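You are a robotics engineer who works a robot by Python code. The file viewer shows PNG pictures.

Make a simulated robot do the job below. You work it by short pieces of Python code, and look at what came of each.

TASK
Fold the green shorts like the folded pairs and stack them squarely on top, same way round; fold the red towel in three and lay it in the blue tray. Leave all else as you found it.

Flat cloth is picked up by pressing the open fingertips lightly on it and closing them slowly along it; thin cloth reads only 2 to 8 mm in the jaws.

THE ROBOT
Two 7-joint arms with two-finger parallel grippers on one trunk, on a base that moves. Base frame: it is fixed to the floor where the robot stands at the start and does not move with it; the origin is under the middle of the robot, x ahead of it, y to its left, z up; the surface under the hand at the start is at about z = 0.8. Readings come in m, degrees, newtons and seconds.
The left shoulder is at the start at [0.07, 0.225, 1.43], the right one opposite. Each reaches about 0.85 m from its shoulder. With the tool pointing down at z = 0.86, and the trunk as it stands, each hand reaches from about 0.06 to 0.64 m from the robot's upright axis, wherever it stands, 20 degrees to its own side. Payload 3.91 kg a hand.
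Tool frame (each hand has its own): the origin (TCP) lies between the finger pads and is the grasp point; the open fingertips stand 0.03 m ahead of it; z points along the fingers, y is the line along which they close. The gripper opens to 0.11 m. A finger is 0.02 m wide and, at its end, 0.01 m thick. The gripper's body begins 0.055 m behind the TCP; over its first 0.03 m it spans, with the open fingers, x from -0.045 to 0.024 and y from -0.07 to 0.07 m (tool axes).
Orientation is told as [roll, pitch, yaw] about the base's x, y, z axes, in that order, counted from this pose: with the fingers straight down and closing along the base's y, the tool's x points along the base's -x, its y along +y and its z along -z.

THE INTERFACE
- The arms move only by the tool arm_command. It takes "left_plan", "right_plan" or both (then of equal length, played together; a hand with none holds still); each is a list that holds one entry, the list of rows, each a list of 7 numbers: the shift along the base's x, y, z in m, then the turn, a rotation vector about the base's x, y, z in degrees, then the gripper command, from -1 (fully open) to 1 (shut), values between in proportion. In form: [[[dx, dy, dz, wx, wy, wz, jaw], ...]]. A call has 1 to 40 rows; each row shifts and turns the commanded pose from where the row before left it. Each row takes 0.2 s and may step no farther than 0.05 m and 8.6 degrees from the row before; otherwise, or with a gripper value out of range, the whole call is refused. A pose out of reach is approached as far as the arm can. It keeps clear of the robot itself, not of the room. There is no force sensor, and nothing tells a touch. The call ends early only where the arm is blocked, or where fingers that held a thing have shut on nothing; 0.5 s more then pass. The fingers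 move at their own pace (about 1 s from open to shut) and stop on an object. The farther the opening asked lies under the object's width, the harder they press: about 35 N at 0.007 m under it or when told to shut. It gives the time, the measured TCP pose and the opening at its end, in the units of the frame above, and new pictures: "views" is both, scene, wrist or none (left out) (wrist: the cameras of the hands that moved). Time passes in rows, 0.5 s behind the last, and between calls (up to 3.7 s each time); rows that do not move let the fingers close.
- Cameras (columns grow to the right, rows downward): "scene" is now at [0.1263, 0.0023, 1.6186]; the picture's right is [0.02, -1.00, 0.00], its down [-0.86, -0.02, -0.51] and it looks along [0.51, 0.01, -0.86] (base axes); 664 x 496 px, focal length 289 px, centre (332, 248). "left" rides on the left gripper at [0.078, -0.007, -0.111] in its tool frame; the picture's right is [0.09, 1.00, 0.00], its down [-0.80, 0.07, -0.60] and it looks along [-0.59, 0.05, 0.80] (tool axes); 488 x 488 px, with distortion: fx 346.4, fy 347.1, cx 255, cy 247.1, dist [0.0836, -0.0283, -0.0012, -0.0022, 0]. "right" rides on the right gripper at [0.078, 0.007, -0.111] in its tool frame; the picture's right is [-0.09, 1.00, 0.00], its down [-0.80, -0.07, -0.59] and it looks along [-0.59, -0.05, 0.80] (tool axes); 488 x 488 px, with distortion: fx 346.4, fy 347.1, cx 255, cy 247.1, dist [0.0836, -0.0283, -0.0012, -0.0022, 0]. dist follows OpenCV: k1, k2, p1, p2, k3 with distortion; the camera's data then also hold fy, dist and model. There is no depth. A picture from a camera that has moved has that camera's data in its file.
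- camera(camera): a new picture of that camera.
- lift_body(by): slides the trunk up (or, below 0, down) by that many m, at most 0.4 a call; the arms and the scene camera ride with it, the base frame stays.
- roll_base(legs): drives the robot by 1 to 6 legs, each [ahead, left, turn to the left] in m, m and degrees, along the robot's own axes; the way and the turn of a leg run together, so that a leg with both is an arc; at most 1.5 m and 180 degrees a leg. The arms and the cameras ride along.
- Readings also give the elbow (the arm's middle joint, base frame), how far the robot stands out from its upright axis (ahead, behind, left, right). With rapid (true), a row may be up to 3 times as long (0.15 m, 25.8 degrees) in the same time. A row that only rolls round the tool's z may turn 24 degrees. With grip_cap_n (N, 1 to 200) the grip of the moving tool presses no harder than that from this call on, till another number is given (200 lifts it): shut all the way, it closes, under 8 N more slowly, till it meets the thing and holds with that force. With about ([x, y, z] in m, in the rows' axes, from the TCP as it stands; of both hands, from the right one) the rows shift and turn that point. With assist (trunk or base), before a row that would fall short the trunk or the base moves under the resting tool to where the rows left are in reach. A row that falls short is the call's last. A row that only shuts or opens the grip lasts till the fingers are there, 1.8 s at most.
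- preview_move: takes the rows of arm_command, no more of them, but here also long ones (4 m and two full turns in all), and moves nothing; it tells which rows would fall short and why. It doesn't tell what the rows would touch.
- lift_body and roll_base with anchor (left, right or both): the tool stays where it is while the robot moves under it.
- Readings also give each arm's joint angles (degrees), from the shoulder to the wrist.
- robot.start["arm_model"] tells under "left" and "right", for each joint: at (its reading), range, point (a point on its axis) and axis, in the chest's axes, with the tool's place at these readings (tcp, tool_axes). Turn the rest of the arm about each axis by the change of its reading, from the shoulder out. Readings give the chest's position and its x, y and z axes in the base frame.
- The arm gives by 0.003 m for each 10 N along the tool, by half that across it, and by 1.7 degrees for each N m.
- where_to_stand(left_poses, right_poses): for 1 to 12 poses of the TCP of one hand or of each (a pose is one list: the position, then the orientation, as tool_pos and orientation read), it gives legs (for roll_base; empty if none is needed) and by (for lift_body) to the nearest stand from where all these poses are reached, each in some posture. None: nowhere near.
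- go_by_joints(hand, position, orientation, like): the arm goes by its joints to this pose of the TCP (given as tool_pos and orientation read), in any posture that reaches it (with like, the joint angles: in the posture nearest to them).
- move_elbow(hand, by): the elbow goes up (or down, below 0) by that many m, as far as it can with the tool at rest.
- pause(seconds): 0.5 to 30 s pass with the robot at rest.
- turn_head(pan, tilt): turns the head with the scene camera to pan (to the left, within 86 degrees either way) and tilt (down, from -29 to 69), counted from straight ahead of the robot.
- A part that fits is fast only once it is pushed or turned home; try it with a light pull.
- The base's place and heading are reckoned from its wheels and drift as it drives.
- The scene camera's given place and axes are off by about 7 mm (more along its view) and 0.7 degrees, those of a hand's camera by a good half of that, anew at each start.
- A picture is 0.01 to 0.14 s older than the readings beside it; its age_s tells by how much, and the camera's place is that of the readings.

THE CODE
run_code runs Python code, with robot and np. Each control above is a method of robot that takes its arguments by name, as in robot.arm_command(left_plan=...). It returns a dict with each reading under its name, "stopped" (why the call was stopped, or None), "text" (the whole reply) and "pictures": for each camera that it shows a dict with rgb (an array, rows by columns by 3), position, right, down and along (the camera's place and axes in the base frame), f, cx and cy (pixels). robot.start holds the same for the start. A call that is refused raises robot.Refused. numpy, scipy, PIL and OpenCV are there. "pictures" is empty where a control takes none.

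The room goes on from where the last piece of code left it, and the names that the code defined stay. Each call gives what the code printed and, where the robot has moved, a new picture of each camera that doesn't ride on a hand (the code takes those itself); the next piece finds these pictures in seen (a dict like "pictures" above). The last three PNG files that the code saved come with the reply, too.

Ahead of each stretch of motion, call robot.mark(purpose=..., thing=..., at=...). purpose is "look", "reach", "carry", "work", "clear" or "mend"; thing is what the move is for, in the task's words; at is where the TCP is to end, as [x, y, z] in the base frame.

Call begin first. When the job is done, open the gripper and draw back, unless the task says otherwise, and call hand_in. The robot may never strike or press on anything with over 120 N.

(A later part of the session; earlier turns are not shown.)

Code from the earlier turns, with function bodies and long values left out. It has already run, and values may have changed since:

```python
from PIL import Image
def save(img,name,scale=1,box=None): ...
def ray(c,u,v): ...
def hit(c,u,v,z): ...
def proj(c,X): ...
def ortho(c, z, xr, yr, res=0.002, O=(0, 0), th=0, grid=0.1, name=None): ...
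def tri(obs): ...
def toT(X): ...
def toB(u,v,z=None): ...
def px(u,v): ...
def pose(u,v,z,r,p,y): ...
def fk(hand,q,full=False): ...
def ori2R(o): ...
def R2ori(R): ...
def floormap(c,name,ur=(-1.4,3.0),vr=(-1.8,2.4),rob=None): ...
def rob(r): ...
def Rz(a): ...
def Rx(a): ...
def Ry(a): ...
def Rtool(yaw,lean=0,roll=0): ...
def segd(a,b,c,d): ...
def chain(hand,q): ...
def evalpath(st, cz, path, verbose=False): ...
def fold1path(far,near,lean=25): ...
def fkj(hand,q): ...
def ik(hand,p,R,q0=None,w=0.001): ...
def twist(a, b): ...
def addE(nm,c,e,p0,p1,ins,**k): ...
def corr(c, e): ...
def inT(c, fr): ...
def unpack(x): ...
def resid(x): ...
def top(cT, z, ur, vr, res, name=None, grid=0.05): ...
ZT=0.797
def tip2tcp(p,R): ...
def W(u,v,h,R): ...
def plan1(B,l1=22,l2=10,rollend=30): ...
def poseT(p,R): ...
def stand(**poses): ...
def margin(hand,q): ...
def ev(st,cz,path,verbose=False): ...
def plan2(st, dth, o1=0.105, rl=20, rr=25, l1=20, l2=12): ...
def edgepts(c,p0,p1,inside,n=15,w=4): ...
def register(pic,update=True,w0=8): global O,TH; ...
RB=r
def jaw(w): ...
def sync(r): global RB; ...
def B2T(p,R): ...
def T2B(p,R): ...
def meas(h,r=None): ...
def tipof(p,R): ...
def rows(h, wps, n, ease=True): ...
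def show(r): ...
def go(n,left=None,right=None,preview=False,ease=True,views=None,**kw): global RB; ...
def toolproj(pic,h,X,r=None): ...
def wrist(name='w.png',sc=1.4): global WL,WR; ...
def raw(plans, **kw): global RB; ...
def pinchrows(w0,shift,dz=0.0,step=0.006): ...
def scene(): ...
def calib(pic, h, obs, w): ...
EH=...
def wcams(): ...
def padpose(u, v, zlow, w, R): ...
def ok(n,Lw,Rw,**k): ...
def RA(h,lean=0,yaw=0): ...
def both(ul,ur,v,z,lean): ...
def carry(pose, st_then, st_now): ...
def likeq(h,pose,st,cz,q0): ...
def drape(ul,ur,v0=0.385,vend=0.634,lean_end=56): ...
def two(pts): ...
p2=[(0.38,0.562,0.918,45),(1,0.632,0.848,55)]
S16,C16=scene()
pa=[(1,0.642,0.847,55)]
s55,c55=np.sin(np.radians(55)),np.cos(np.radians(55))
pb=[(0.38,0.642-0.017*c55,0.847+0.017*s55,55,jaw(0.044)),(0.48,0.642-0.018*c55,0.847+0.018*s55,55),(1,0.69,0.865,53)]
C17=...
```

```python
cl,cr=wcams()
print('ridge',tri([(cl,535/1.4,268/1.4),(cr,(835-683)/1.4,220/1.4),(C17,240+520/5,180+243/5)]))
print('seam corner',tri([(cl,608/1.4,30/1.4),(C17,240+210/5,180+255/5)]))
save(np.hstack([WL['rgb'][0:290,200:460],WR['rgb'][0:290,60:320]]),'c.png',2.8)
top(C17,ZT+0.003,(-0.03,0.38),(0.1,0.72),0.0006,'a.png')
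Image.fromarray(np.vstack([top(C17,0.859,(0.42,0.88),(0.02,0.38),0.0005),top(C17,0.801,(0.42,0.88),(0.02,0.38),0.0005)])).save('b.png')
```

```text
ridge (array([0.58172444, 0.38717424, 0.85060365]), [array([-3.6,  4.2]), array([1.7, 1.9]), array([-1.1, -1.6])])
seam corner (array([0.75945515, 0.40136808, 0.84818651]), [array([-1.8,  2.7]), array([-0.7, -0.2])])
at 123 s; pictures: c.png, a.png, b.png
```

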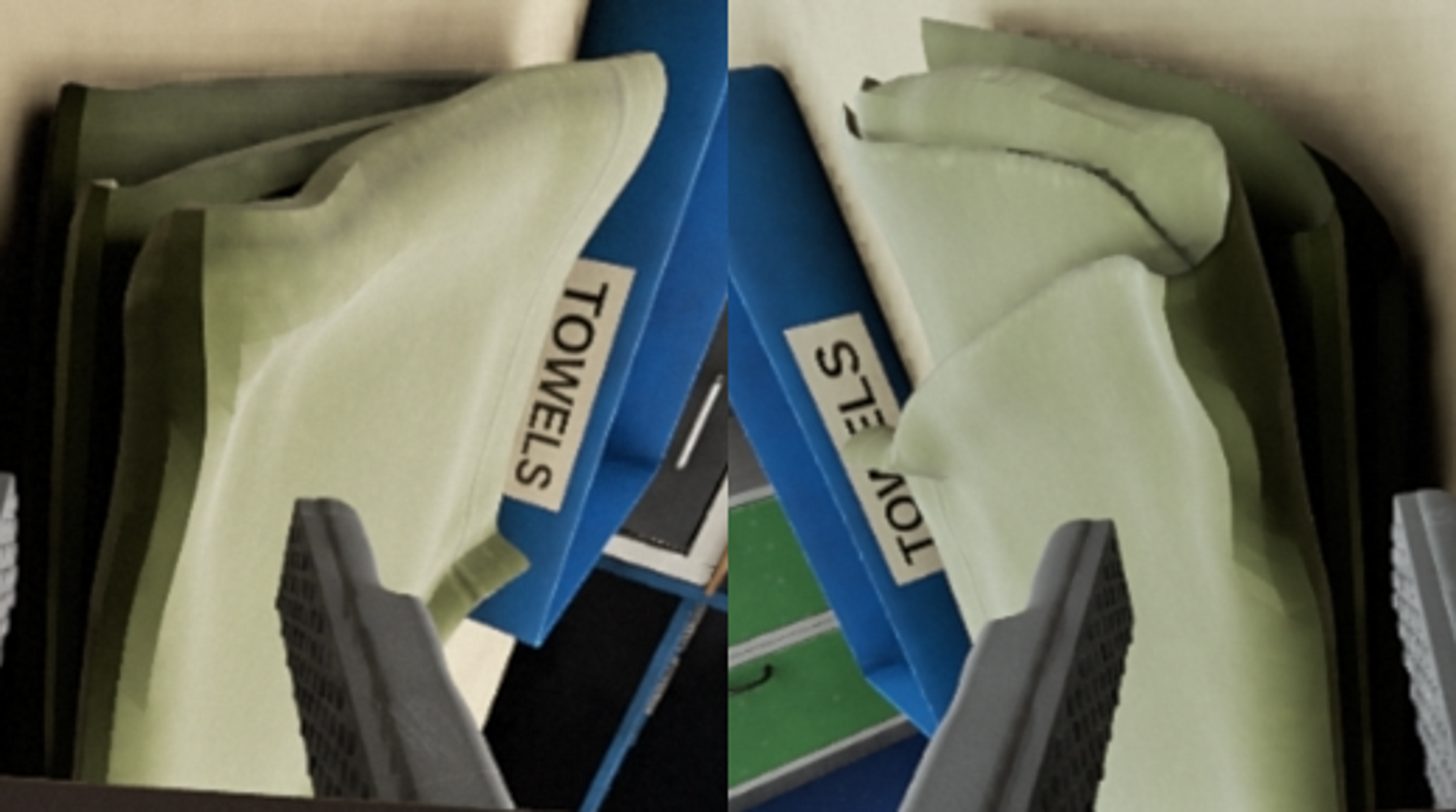

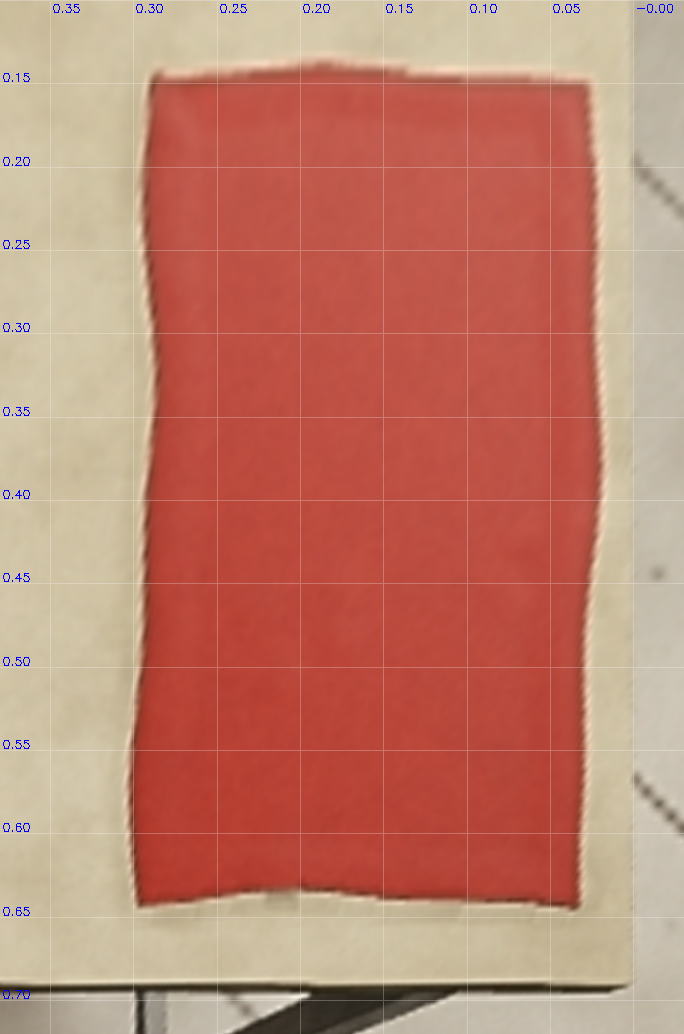

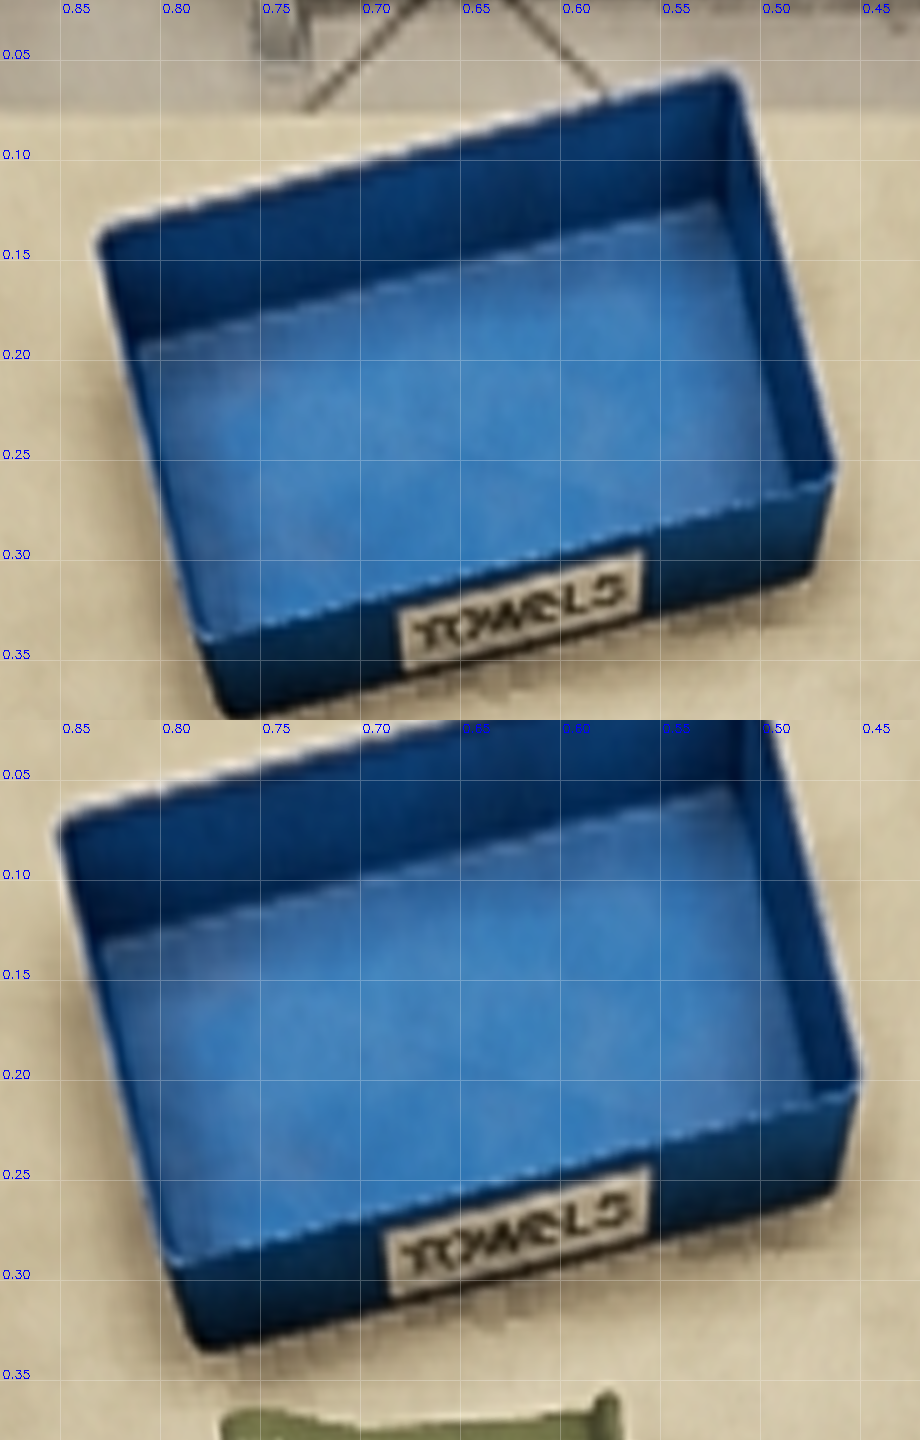

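```python
# finger profile from the hand picture
c=corr(WL,EH['left']);p=np.array(RB['left_tool_pos']);R=ori2R(RB['left_orientation'])
for u,v in((426,250),(450,252),(468,293),(492,298),(520,360),(535,402)):
    d=R.T@ray(c,u/1.4,v/1.4);o=R.T@(c['position']-p);print((o+d*(0.01-o[0])/d[0]).round(4),end=' ')
print()
TC=np.array([0.647,0.197]);TA=14.2;e1=Rz(TA)[:2,0];e2=Rz(TA)[:2,1];ZF=0.802;HA=0.0975
def TP(h,s,z,lean,a0=0.0):
    p=TC+e1*(a0+(HA if h=='left' else -HA))+e2*s;return W(p[0],p[1],z-ZT,RA(h,lean,TA))
def TB(s,z,lean): return {h:TP(h,s,z,lean) for h in('left','right')}
for cz in(1.38,1.42):
    for S_ in((0.38,0.95,-112),(0.35,0.95,-108)):
        print(cz,S_,ev(S_,cz,[both(0.26,0.065,0.486,0.9,0),both(0.26,0.065,0.486,0.8,0),both(0.26,0.065,0.46,1.0,15),both(0.26,0.065,0.44,1.195,38)]))
    for D in(0.585,0.62):
        p=TC+D*e2;print(cz,D,p,ev((p[0],p[1],-90+TA),cz,[TB(0.06,1.195,38),TB(0.09,1.12,30),TB(-0.1,0.947,20),TB(0.05,0.814,22)]))
```

```text
[0.01   0.0222 0.0296] [0.01   0.0298 0.0295] [0.01   0.0309 0.0048] [0.01   0.0371 0.003 ] [ 0.01    0.0373 -0.0237] [ 0.01    0.0366 -0.0373] 
1.38 (0.38, 0.95, -112) [0.018, 0.195, 2.0, 46.929, 0.394]
1.38 (0.35, 0.95, -108) [0.013, 0.195, 2.0, 54.657, 0.385]
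1.38 0.585 [0.50349518 0.76412553] [0.0, 0.195, 7.247, 54.701, 0.385]
1.38 0.62 [0.49490942 0.79805612] [0.0, 0.195, 9.922, 38.682, 0.42]
1.42 (0.38, 0.95, -112) [0.0, 0.195, 2.0, 33.425, 0.392]
1.42 (0.35, 0.95, -108) [0.0, 0.195, 2.401, 42.943, 0.384]
1.42 0.585 [0.50349518 0.76412553] [0.0, 0.195, 13.73, 47.132, 0.385]
1.42 0.62 [0.49490942 0.79805612] [0.0, 0.195, 16.04, 27.092, 0.42]
at 123 s; pictures: none, as the robot has not moved
```

```python
r=robot.lift_body(by=0.09);sync(r)
robot.mark(purpose="reach",thing="red towel",at=list(map(float,toB(0.065,0.486,0.83))))
r=robot.roll_base(legs=[twist(rob(r),(0.365,0.96,-109))]);sync(r);S18=r['pictures']['scene'];C18=register(S18);print(rob(r));show(r)
top(C18,ZT+0.004,(-0.03,0.85),(0.0,0.72),0.0008,'a.png');
```

```text
register: shift [-0.0006 -0.0003] turn 0.03 {'u0': (25, 0.1), 'v0': (37, -0.0), 'vW': (11, 0.3)}
[   0.37232084    0.96295257 -108.73819776]
t 126.7 stopped None chest z 1.4191
  left tip [0.3551 0.6294 0.9551] lag mm [0. 0. 0.] deg [0. 0. 0.] w 0.0436 q [-5.1, 34.5, -83.7, 114.9, 77.6, -34.0, -78.3]
  right tip [0.1737 0.6934 0.9552] lag mm [0. 0. 0.] deg [0. 0. 0.] w 0.044 q [-22.8, 30.6, -64.2, 117.2, 65.6, -25.7, -83.5]
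at 127 s; pictures: scene, a.png
```

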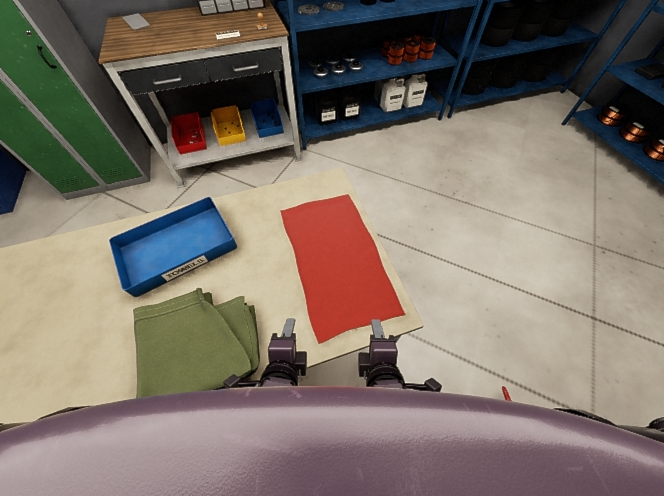

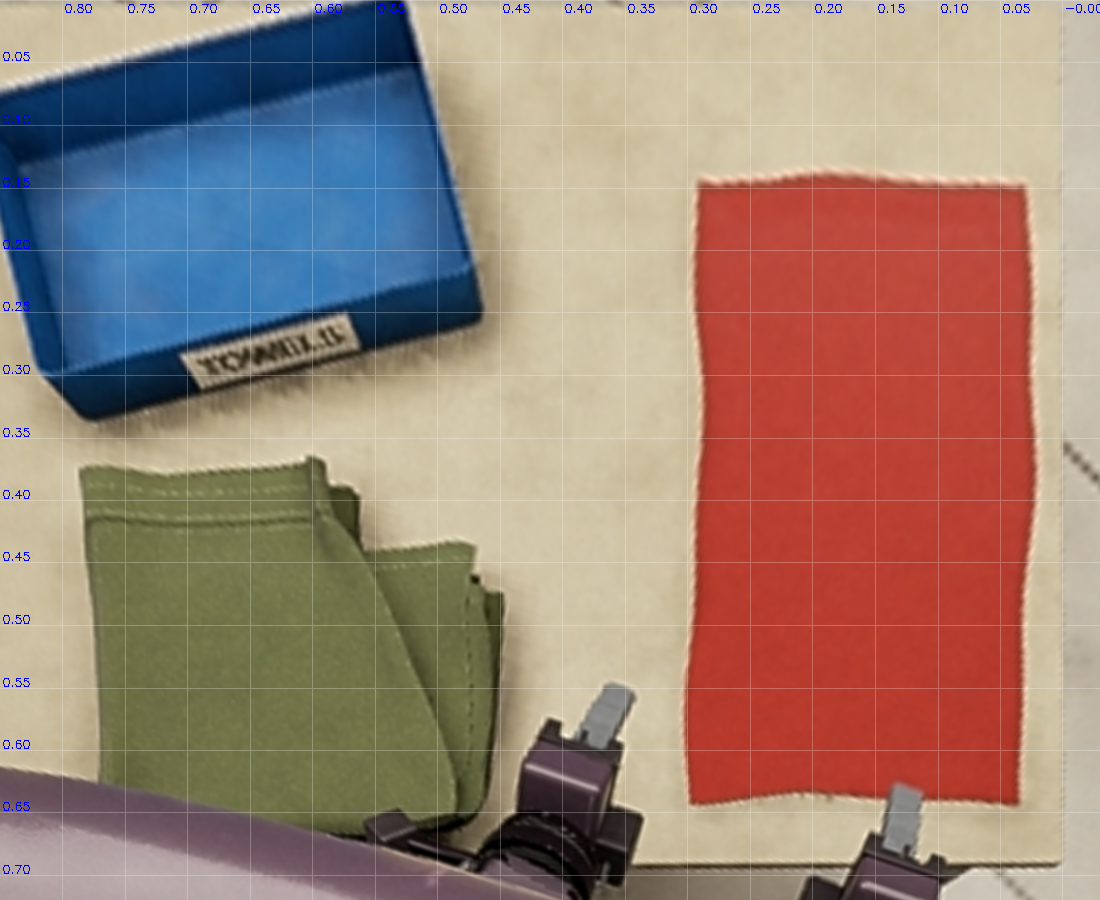

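```python
Lw=[(0.72,W(0.263,0.489,0.055,RA('left',4,-1.5)),jaw(0.046)),(1,W(0.2605,0.485,0.002,RA('left',0,-0.8)))]
Rw=[(0.72,W(0.068,0.491,0.055,RA('right',4,-1.5)),jaw(0.046)),(1,W(0.0655,0.487,0.002,RA('right',0,-0.8)))]
if ok(18,Lw,Rw):
    r=go(18,Lw,Rw);wrist()
```

```text
left max step [0.022 5.495]
right max step [0.029 5.493]
every row is in reach

t 131.4 stopped None chest z 1.4189
  left tip [0.2607 0.4838 0.8034] lag mm [ 0.1 -1.2  4.4] deg [-0.  -0.1  0.1] w 0.0438 q [17.1, -7.8, -21.5, 55.5, 3.3, -74.2, -52.4]
  right tip [0.0663 0.4857 0.8032] lag mm [ 1.  -1.2  4.2] deg [-0.3  0.3 -0.1] w 0.0431 q [28.2, -1.0, -13.9, 42.8, -15.3, -69.4, -80.6]
at 131 s; pictures: scene, w.png
```

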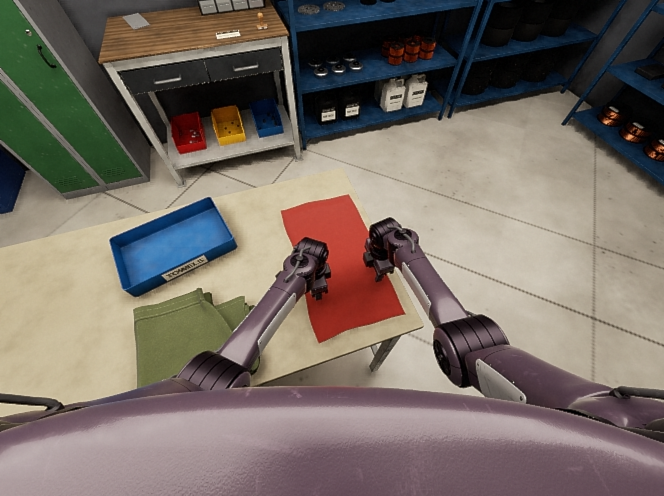

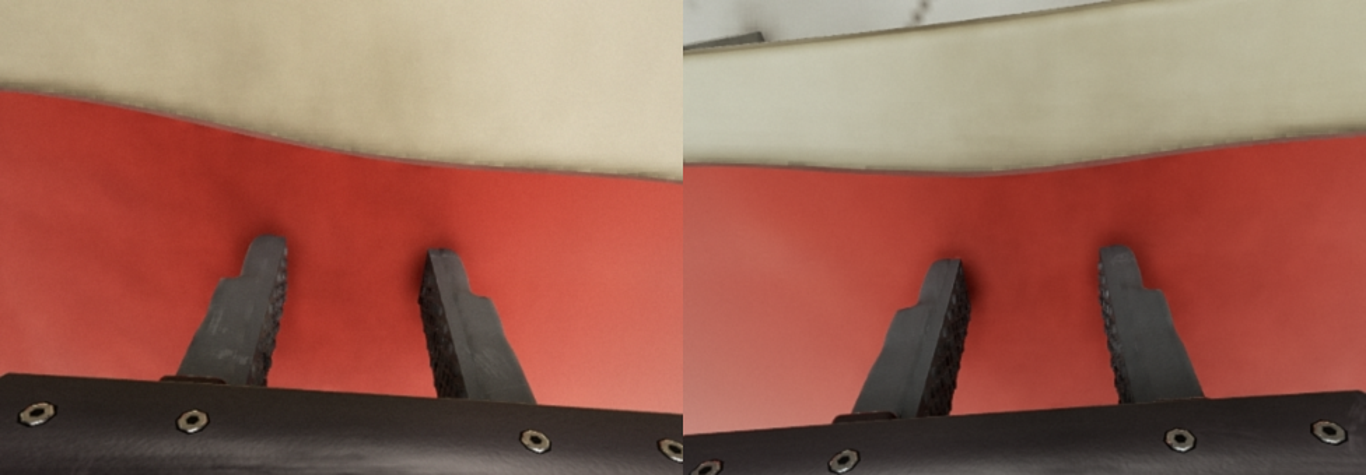

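```python
L=pinchrows(0.0435,(0,0,0),0.0015,step=0.005)
r=raw({'left':L,'right':L});wrist()
S19,C19=scene();save(S19['rgb'],'a.png',5,(260,185,440,355))
```

```text
t 140.3 stopped None chest z 1.4188
  left tip [0.2596 0.4828 0.8038] lag mm [-0.8 -2.1  3.3] deg [-0.3  0.2  0.2] w 0.0044 q [16.7, -7.7, -21.5, 56.2, 3.2, -74.1, -52.3]
  right tip [0.0668 0.4845 0.8035] lag mm [ 1.5 -2.3  3. ] deg [-0.5  0.2 -0.1] w 0.0055 q [27.7, -0.9, -13.9, 43.7, -15.5, -69.5, -80.3]
at 140 s; pictures: scene, w.png, a.png
```

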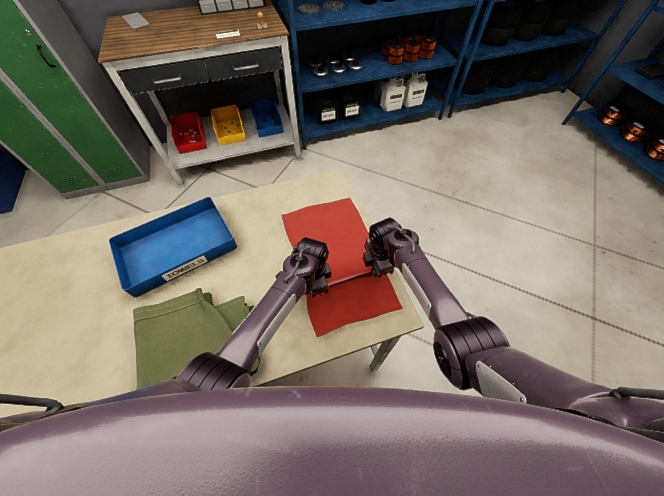

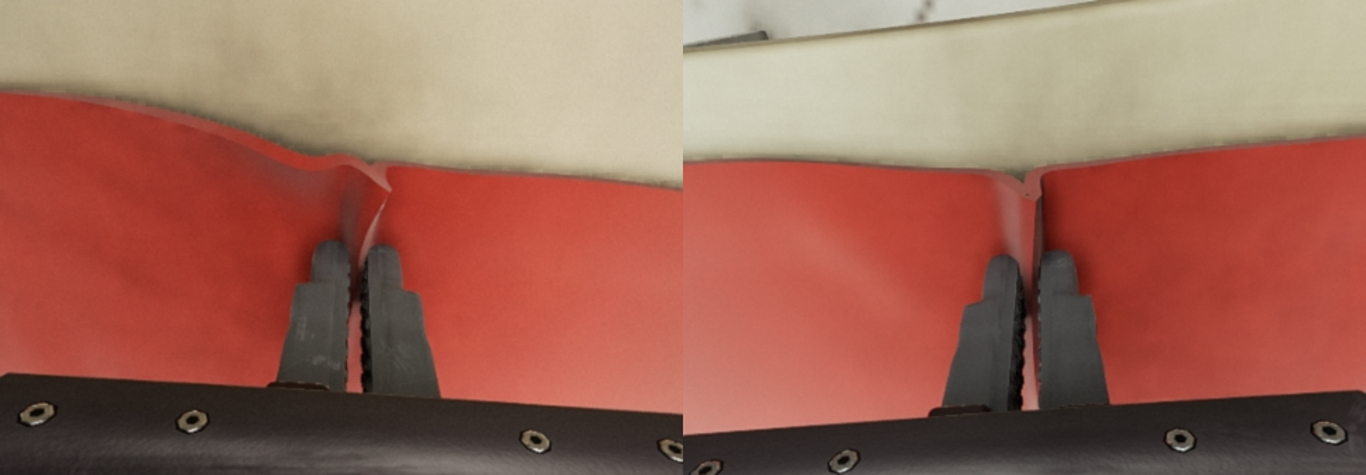

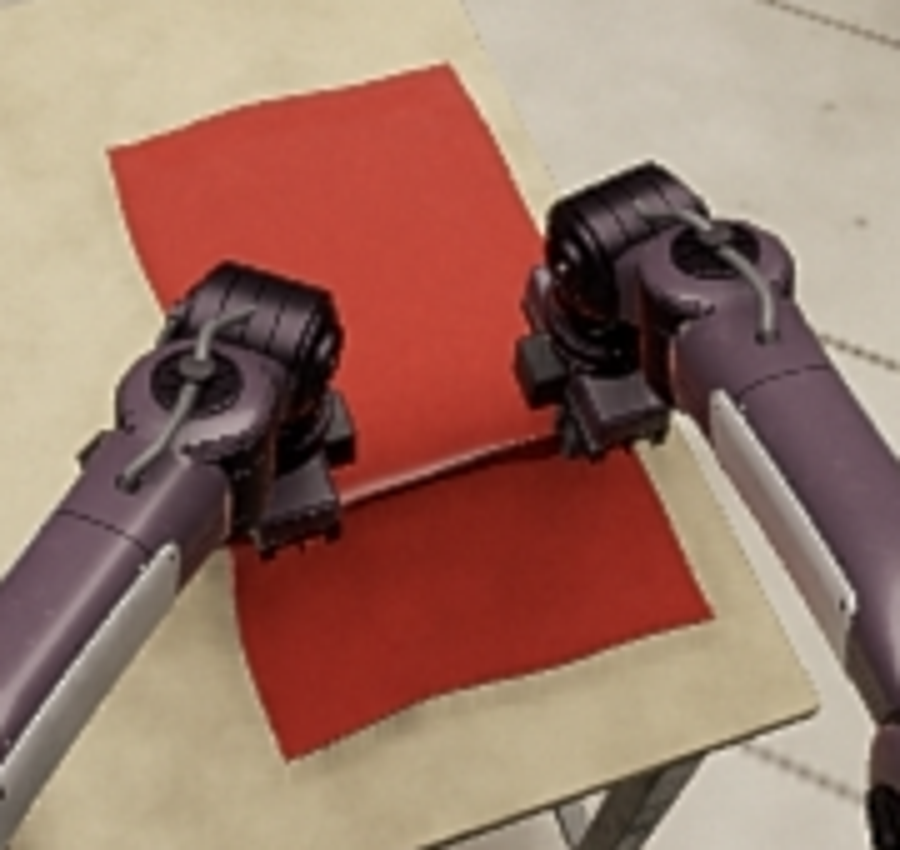

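```python
top(C19,ZT+0.006,(-0.03,0.38),(0.1,0.72),0.0008,'b.png')
robot.mark(purpose="work",thing="red towel",at=list(map(float,toB(*TP('right',0.052,0.818,22)[0]))))
st=rob(RB);ST3=(0.505,0.775,-77);HA=0.0972
g=TB(0.05,1.205,38)
Lw=[(0.42,W(0.2605,0.475,0.175,RA('left',15,-3))),(1,carry(g['left'],ST3,st))]
Rw=[(0.42,W(0.0665,0.485,0.175,RA('right',15,-3))),(1,carry(g['right'],ST3,st))]
print(Lw[1][1][0],Rw[1][1][0])
if ok(20,Lw,Rw):
    r=go(20,Lw,Rw);wrist()
    S20,C20=scene();save(S20['rgb'],'a.png',5,(240,100,440,320))
```

```text
[0.30235044 0.43268555 1.22864032] [0.11698687 0.49126635 1.22864032]
left max step [0.026 2.8  ]
right max step [0.026 2.8  ]
every row is in reach

t 145.0 stopped None chest z 1.4197
  left tip [0.298  0.4139 1.2048] lag mm [ 1.2 -1.2 -0.1] deg [0.2 0.2 0.4] w 0.0042 q [20.3, 11.0, -27.0, 121.8, 2.9, -101.3, -62.5]
  right tip [0.1123 0.4729 1.2046] lag mm [ 0.8 -0.6 -0.4] deg [-0.2 -0.   0.1] w 0.0051 q [18.7, 4.4, -21.8, 120.3, -14.2, -100.4, -55.0]
at 147 s; pictures: scene, b.png, w.png, a.png
```

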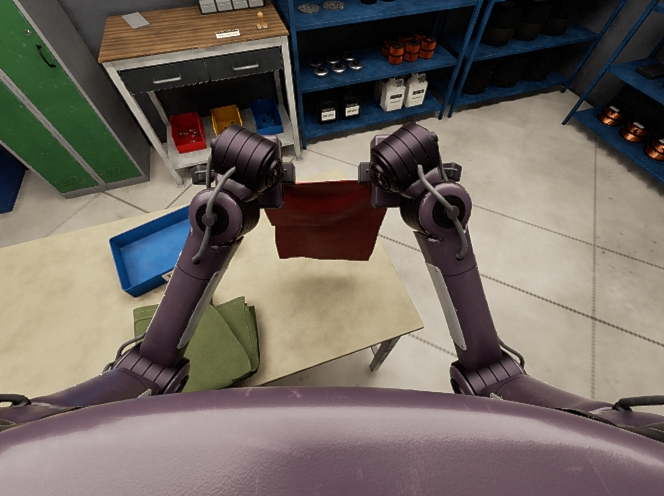

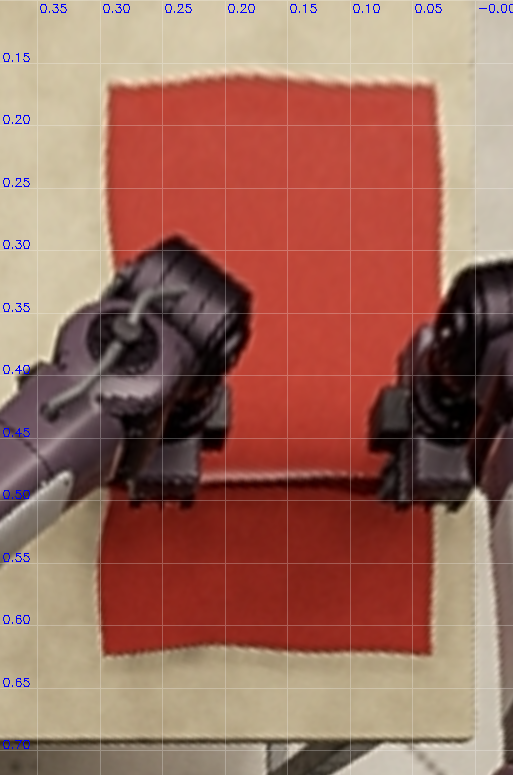

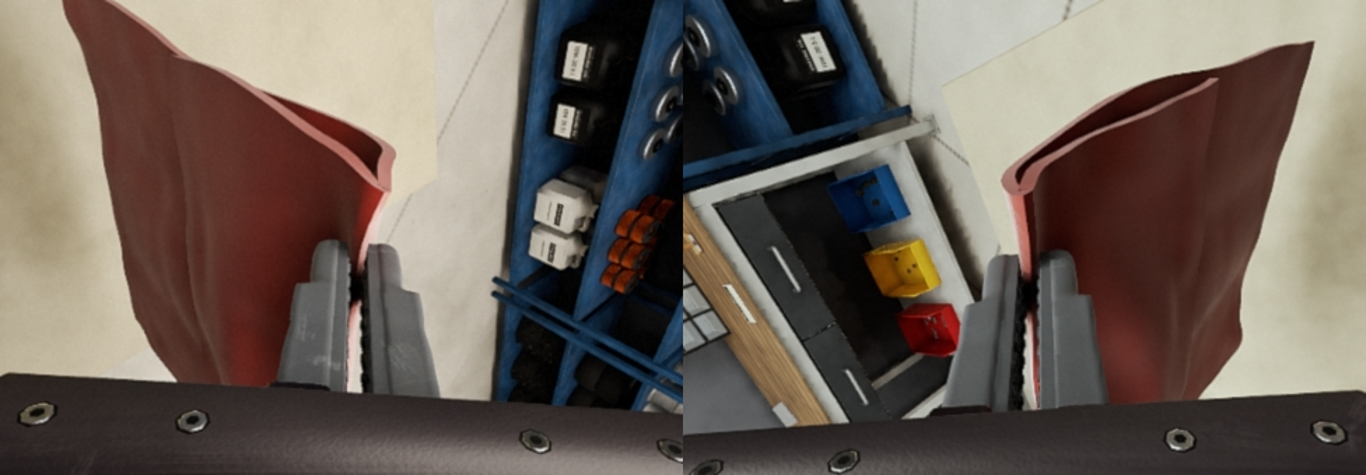

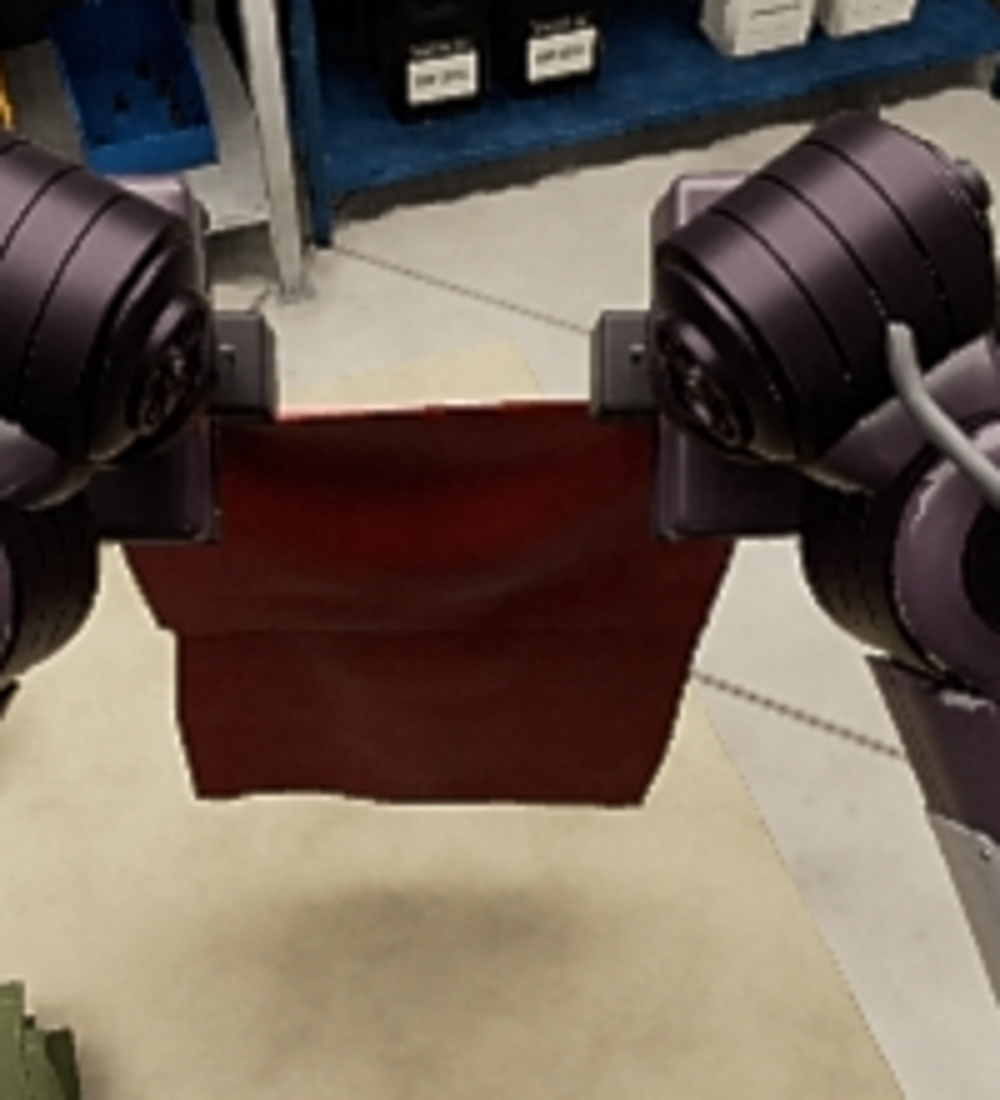

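```python
robot.mark(purpose="carry",thing="red towel",at=list(map(float,toB(*TP('right',0.05,1.205,38)[0]))))
r=robot.roll_base(legs=[twist(rob(RB),ST3)]);sync(r);S21=r['pictures']['scene'];C21=register(S21);print(rob(r));show(r)
wrist();cl,cr=wcams();S21,C21=scene()
def tr(X): return np.round([(X[:2]-TC)@e1,(X[:2]-TC)@e2,X[2]],4)
for h in('left','right'): print(h,tr(tipof(*meas(h))))
def traytop(c,z,res=0.0006,ar=0.2,sr=(-0.16,0.16)):
    d=inT(c,[TC[0],TC[1],TA]);return top(d,z,(-ar,ar),sr,res)
save(S21['rgb'],'a.png',5,(230,130,440,320))
Image.fromarray(np.vstack([np.hstack([traytop(cl,0.859),traytop(cr,0.859)]),np.hstack([traytop(C21,0.859),traytop(C17,0.859)])])).save('b.png')
```

```text
register: shift [0.0003 0.0001] turn -0.0 {'uL': (21, 7.5), 'u0': (17, -0.5), 'v0': (23, -0.2), 'vW': (10, 0.7)}
[  0.50288913   0.78085885 -77.24072259]
t 149.2 stopped None chest z 1.4197
  left tip [0.7284 0.2696 1.2043] lag mm [0. 0. 0.] deg [0. 0. 0.] w 0.0042 q [20.1, 11.3, -27.2, 122.0, 2.7, -101.0, -62.6]
  right tip [0.5394 0.2239 1.2045] lag mm [0. 0. 0.] deg [0. 0. 0.] w 0.0051 q [18.9, 4.4, -22.1, 120.3, -14.2, -100.8, -54.8]
left [0.0967 0.0504 1.2043]
right [-0.0977  0.0525  1.2045]
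at 151 s; pictures: scene, w.png, a.png, b.png
```

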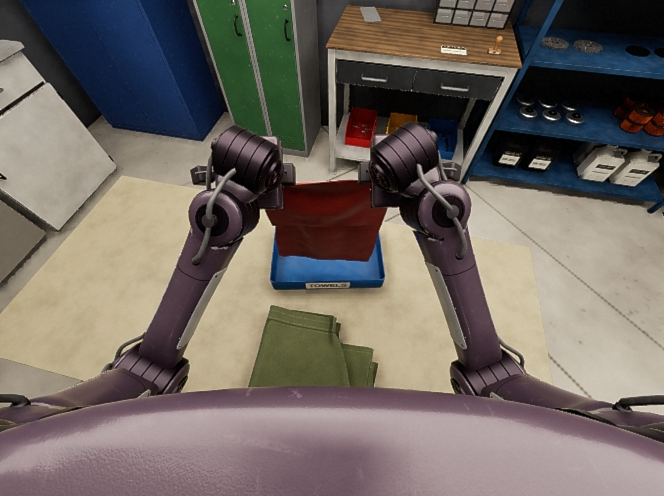

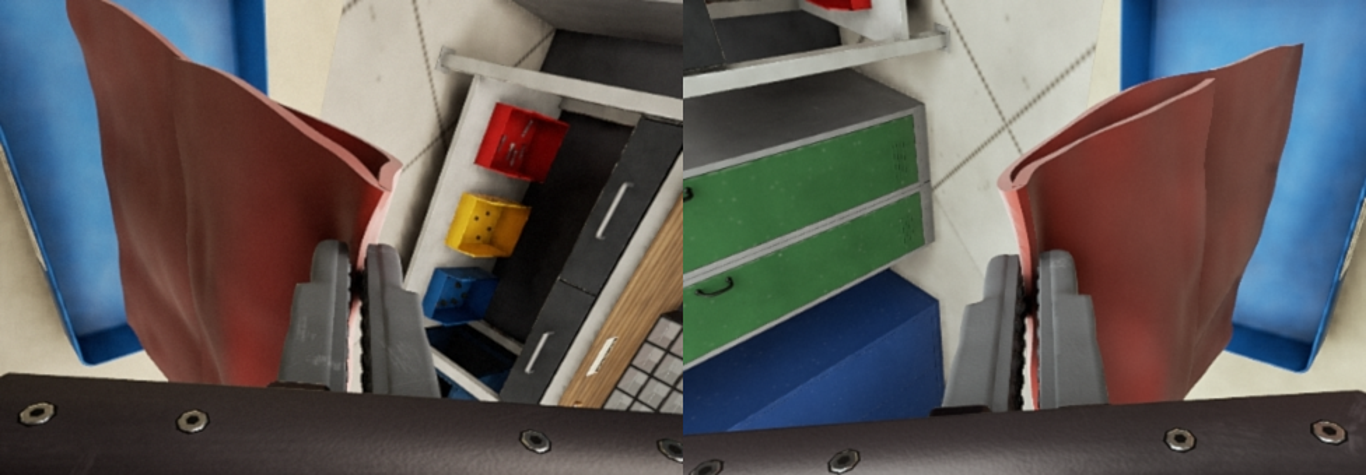

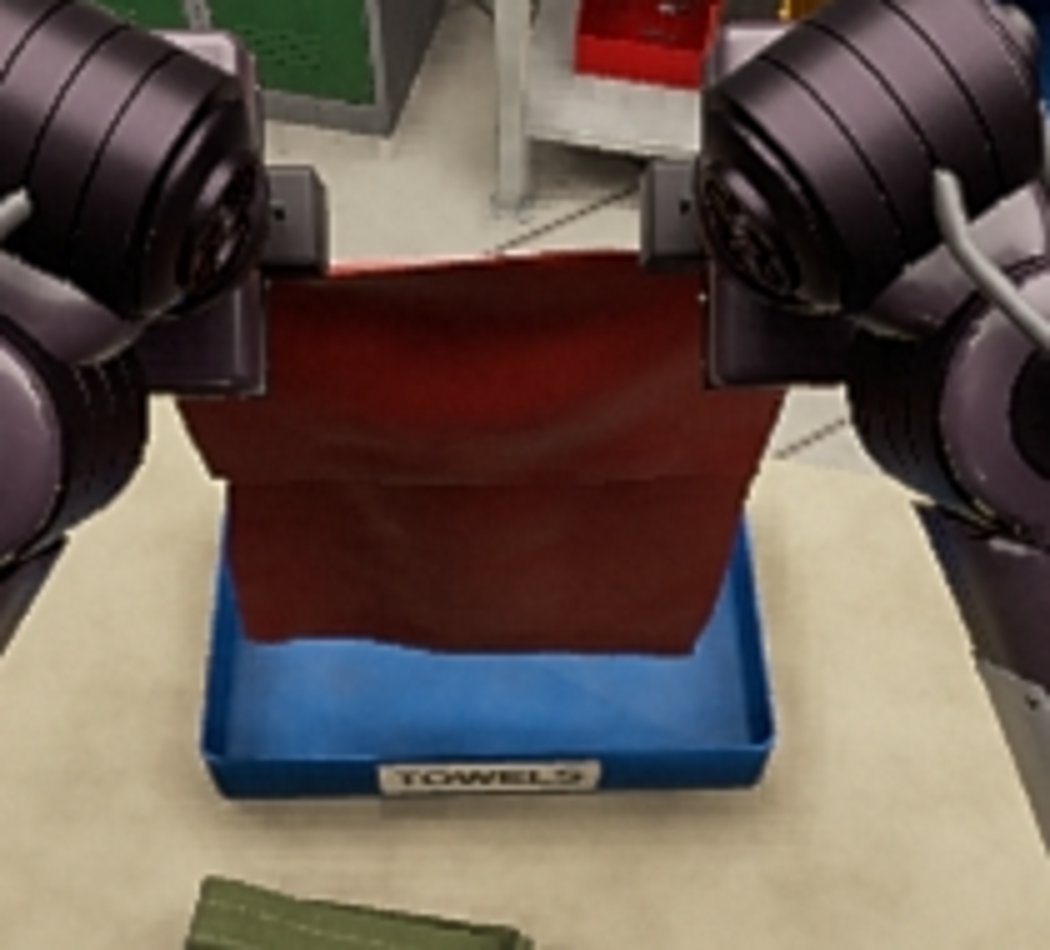

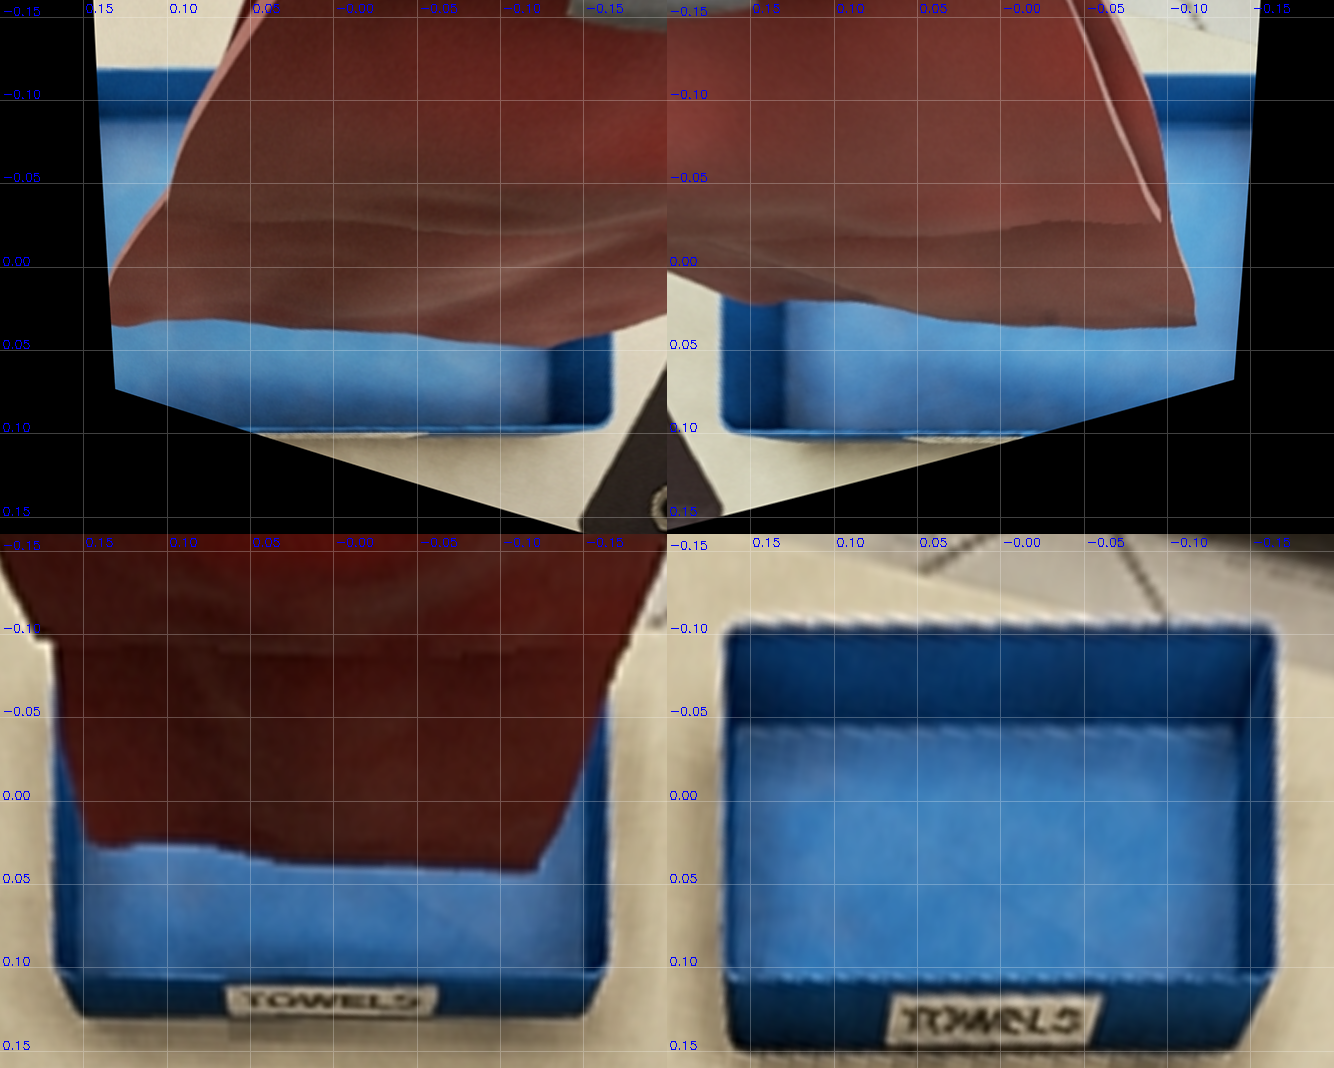

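```python
ZF=0.803;A0=-0.006
def tw(pts): return tuple([(p[0],TP(h,p[1],ZF+p[2],p[3],A0))+tuple(p[4:]) for p in pts] for h in('left','right'))
s1=[(0.15,0.068,0.36,34),(0.3,0.083,0.325,30),(0.45,0.046,0.304,27),(0.65,-0.01,0.25,23),(0.82,-0.06,0.2,20),(1,-0.103,0.158,18)]
s2=[(0.14,-0.08,0.149,18),(0.32,-0.046,0.128,18),(0.65,0.005,0.068,19),(1,0.046,0.016,20)]
robot.mark(purpose="work",thing="red towel",at=list(map(float,toB(*TP('right',0.046,0.819,20,A0)[0]))))
if ok(40,*tw([(p[0]*0.6,)+p[1:] for p in s1]+[(0.6+p[0]*0.4,)+p[1:] for p in s2]),ease=False):
    r=go(24,*tw(s1),ease=False);wrist();cl,cr=wcams();S22,C22=scene()
    save(S22['rgb'],'a.png',5,(230,150,440,320))
    Image.fromarray(np.vstack([np.hstack([traytop(cl,0.859),traytop(cr,0.859)]),np.hstack([traytop(C22,0.806),traytop(cr,0.806)])])).save('b.png')
```

```text
left max step [0.018 1.195]
right max step [0.018 1.158]
every row is in reach

t 156.8 stopped None chest z 1.4197
  left tip [0.7589 0.1197 0.9609] lag mm [-1.8  0.3 -0.1] deg [-0.2 -0.   0.1] w 0.004 q [40.3, -5.0, -15.4, 48.0, -2.3, -70.4, -70.2]
  right tip [0.5714 0.0717 0.961 ] lag mm [-1.  -0.1 -0. ] deg [-0.1 -0.2 -0. ] w 0.0051 q [43.5, -4.1, -17.5, 43.7, -11.9, -68.2, -62.7]
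at 157 s; pictures: scene, w.png, a.png, b.png
```

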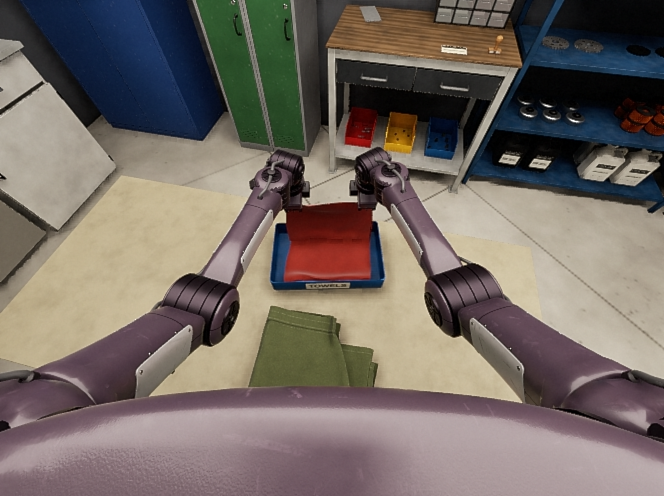

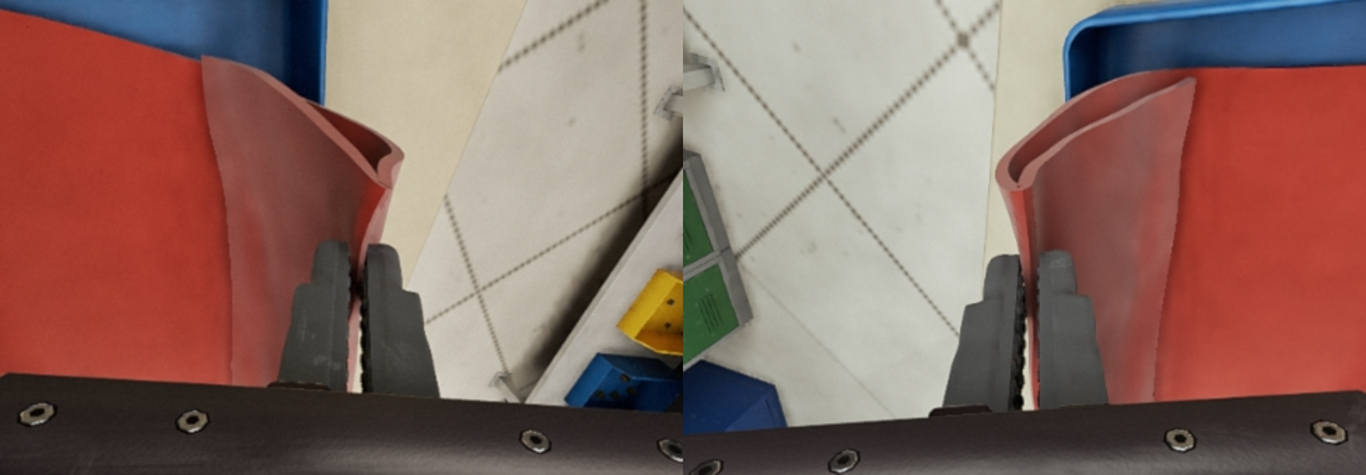

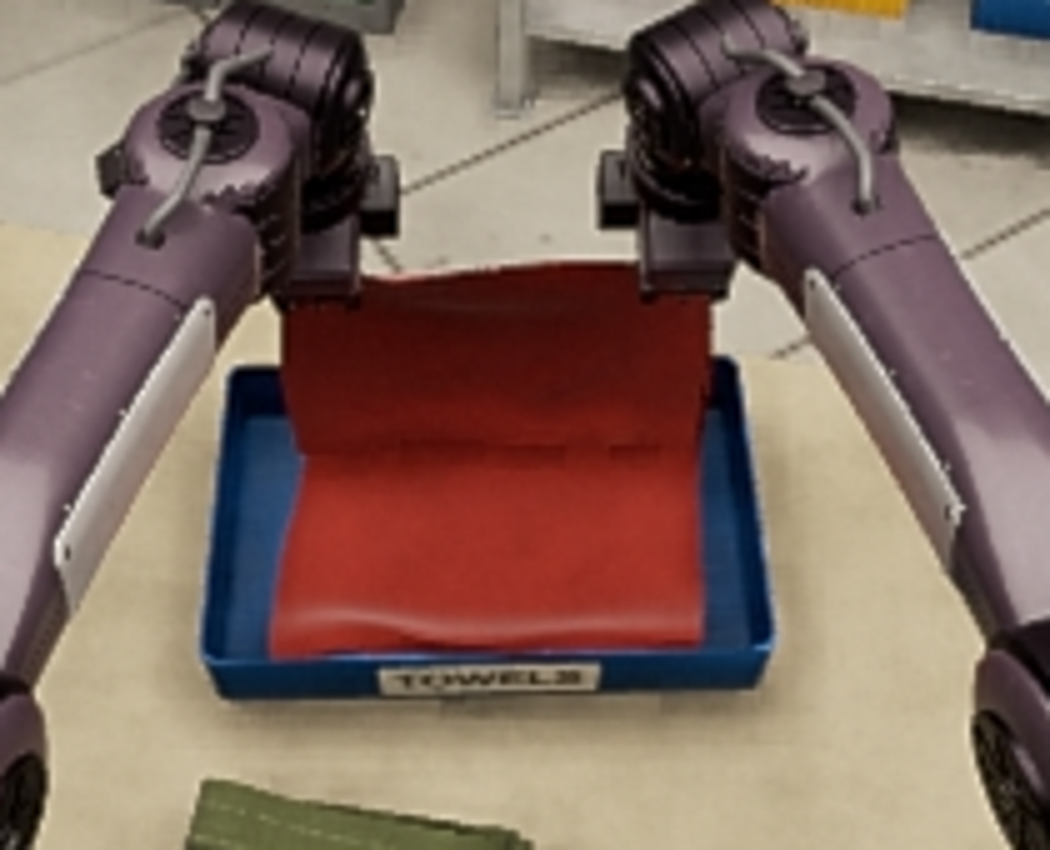

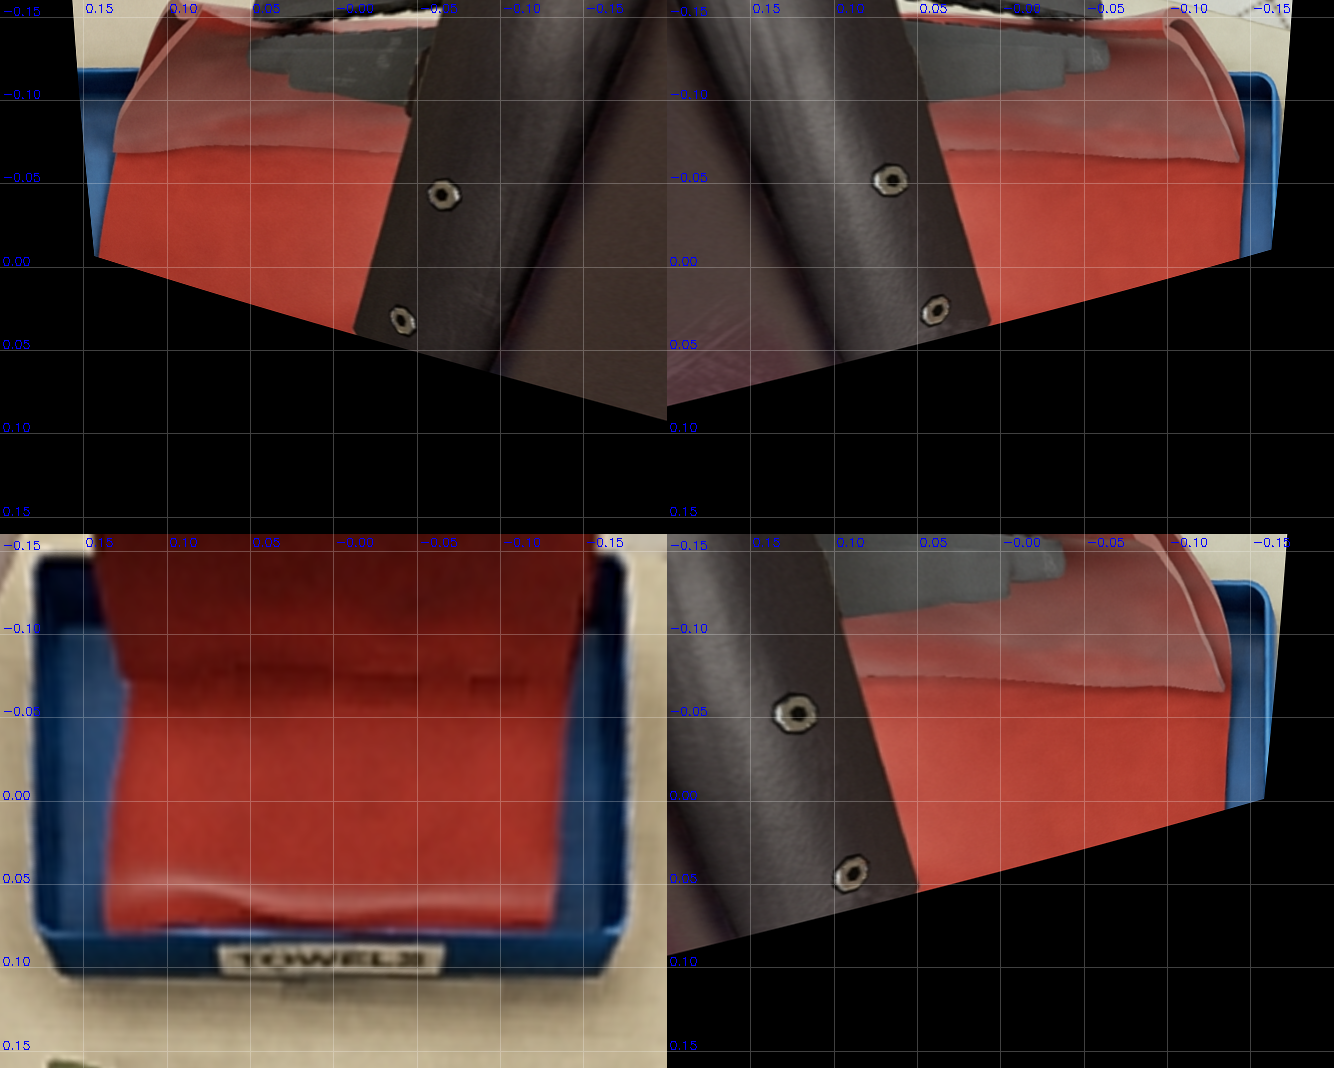

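```python
ims=[robot.camera(camera='scene')['pictures']['scene']['rgb'].astype(float) for i in range(4)]
m=np.mean(ims,0);m=np.clip((m/255)**0.7*255,0,255)
save(m,'a.png',11,(268,255,392,297))
save(np.hstack([WL['rgb'][0:240,60:320],WR['rgb'][0:240,190:450]]),'b.png',2.8)
```

```text
at 157 s; pictures: a.png, b.png
```

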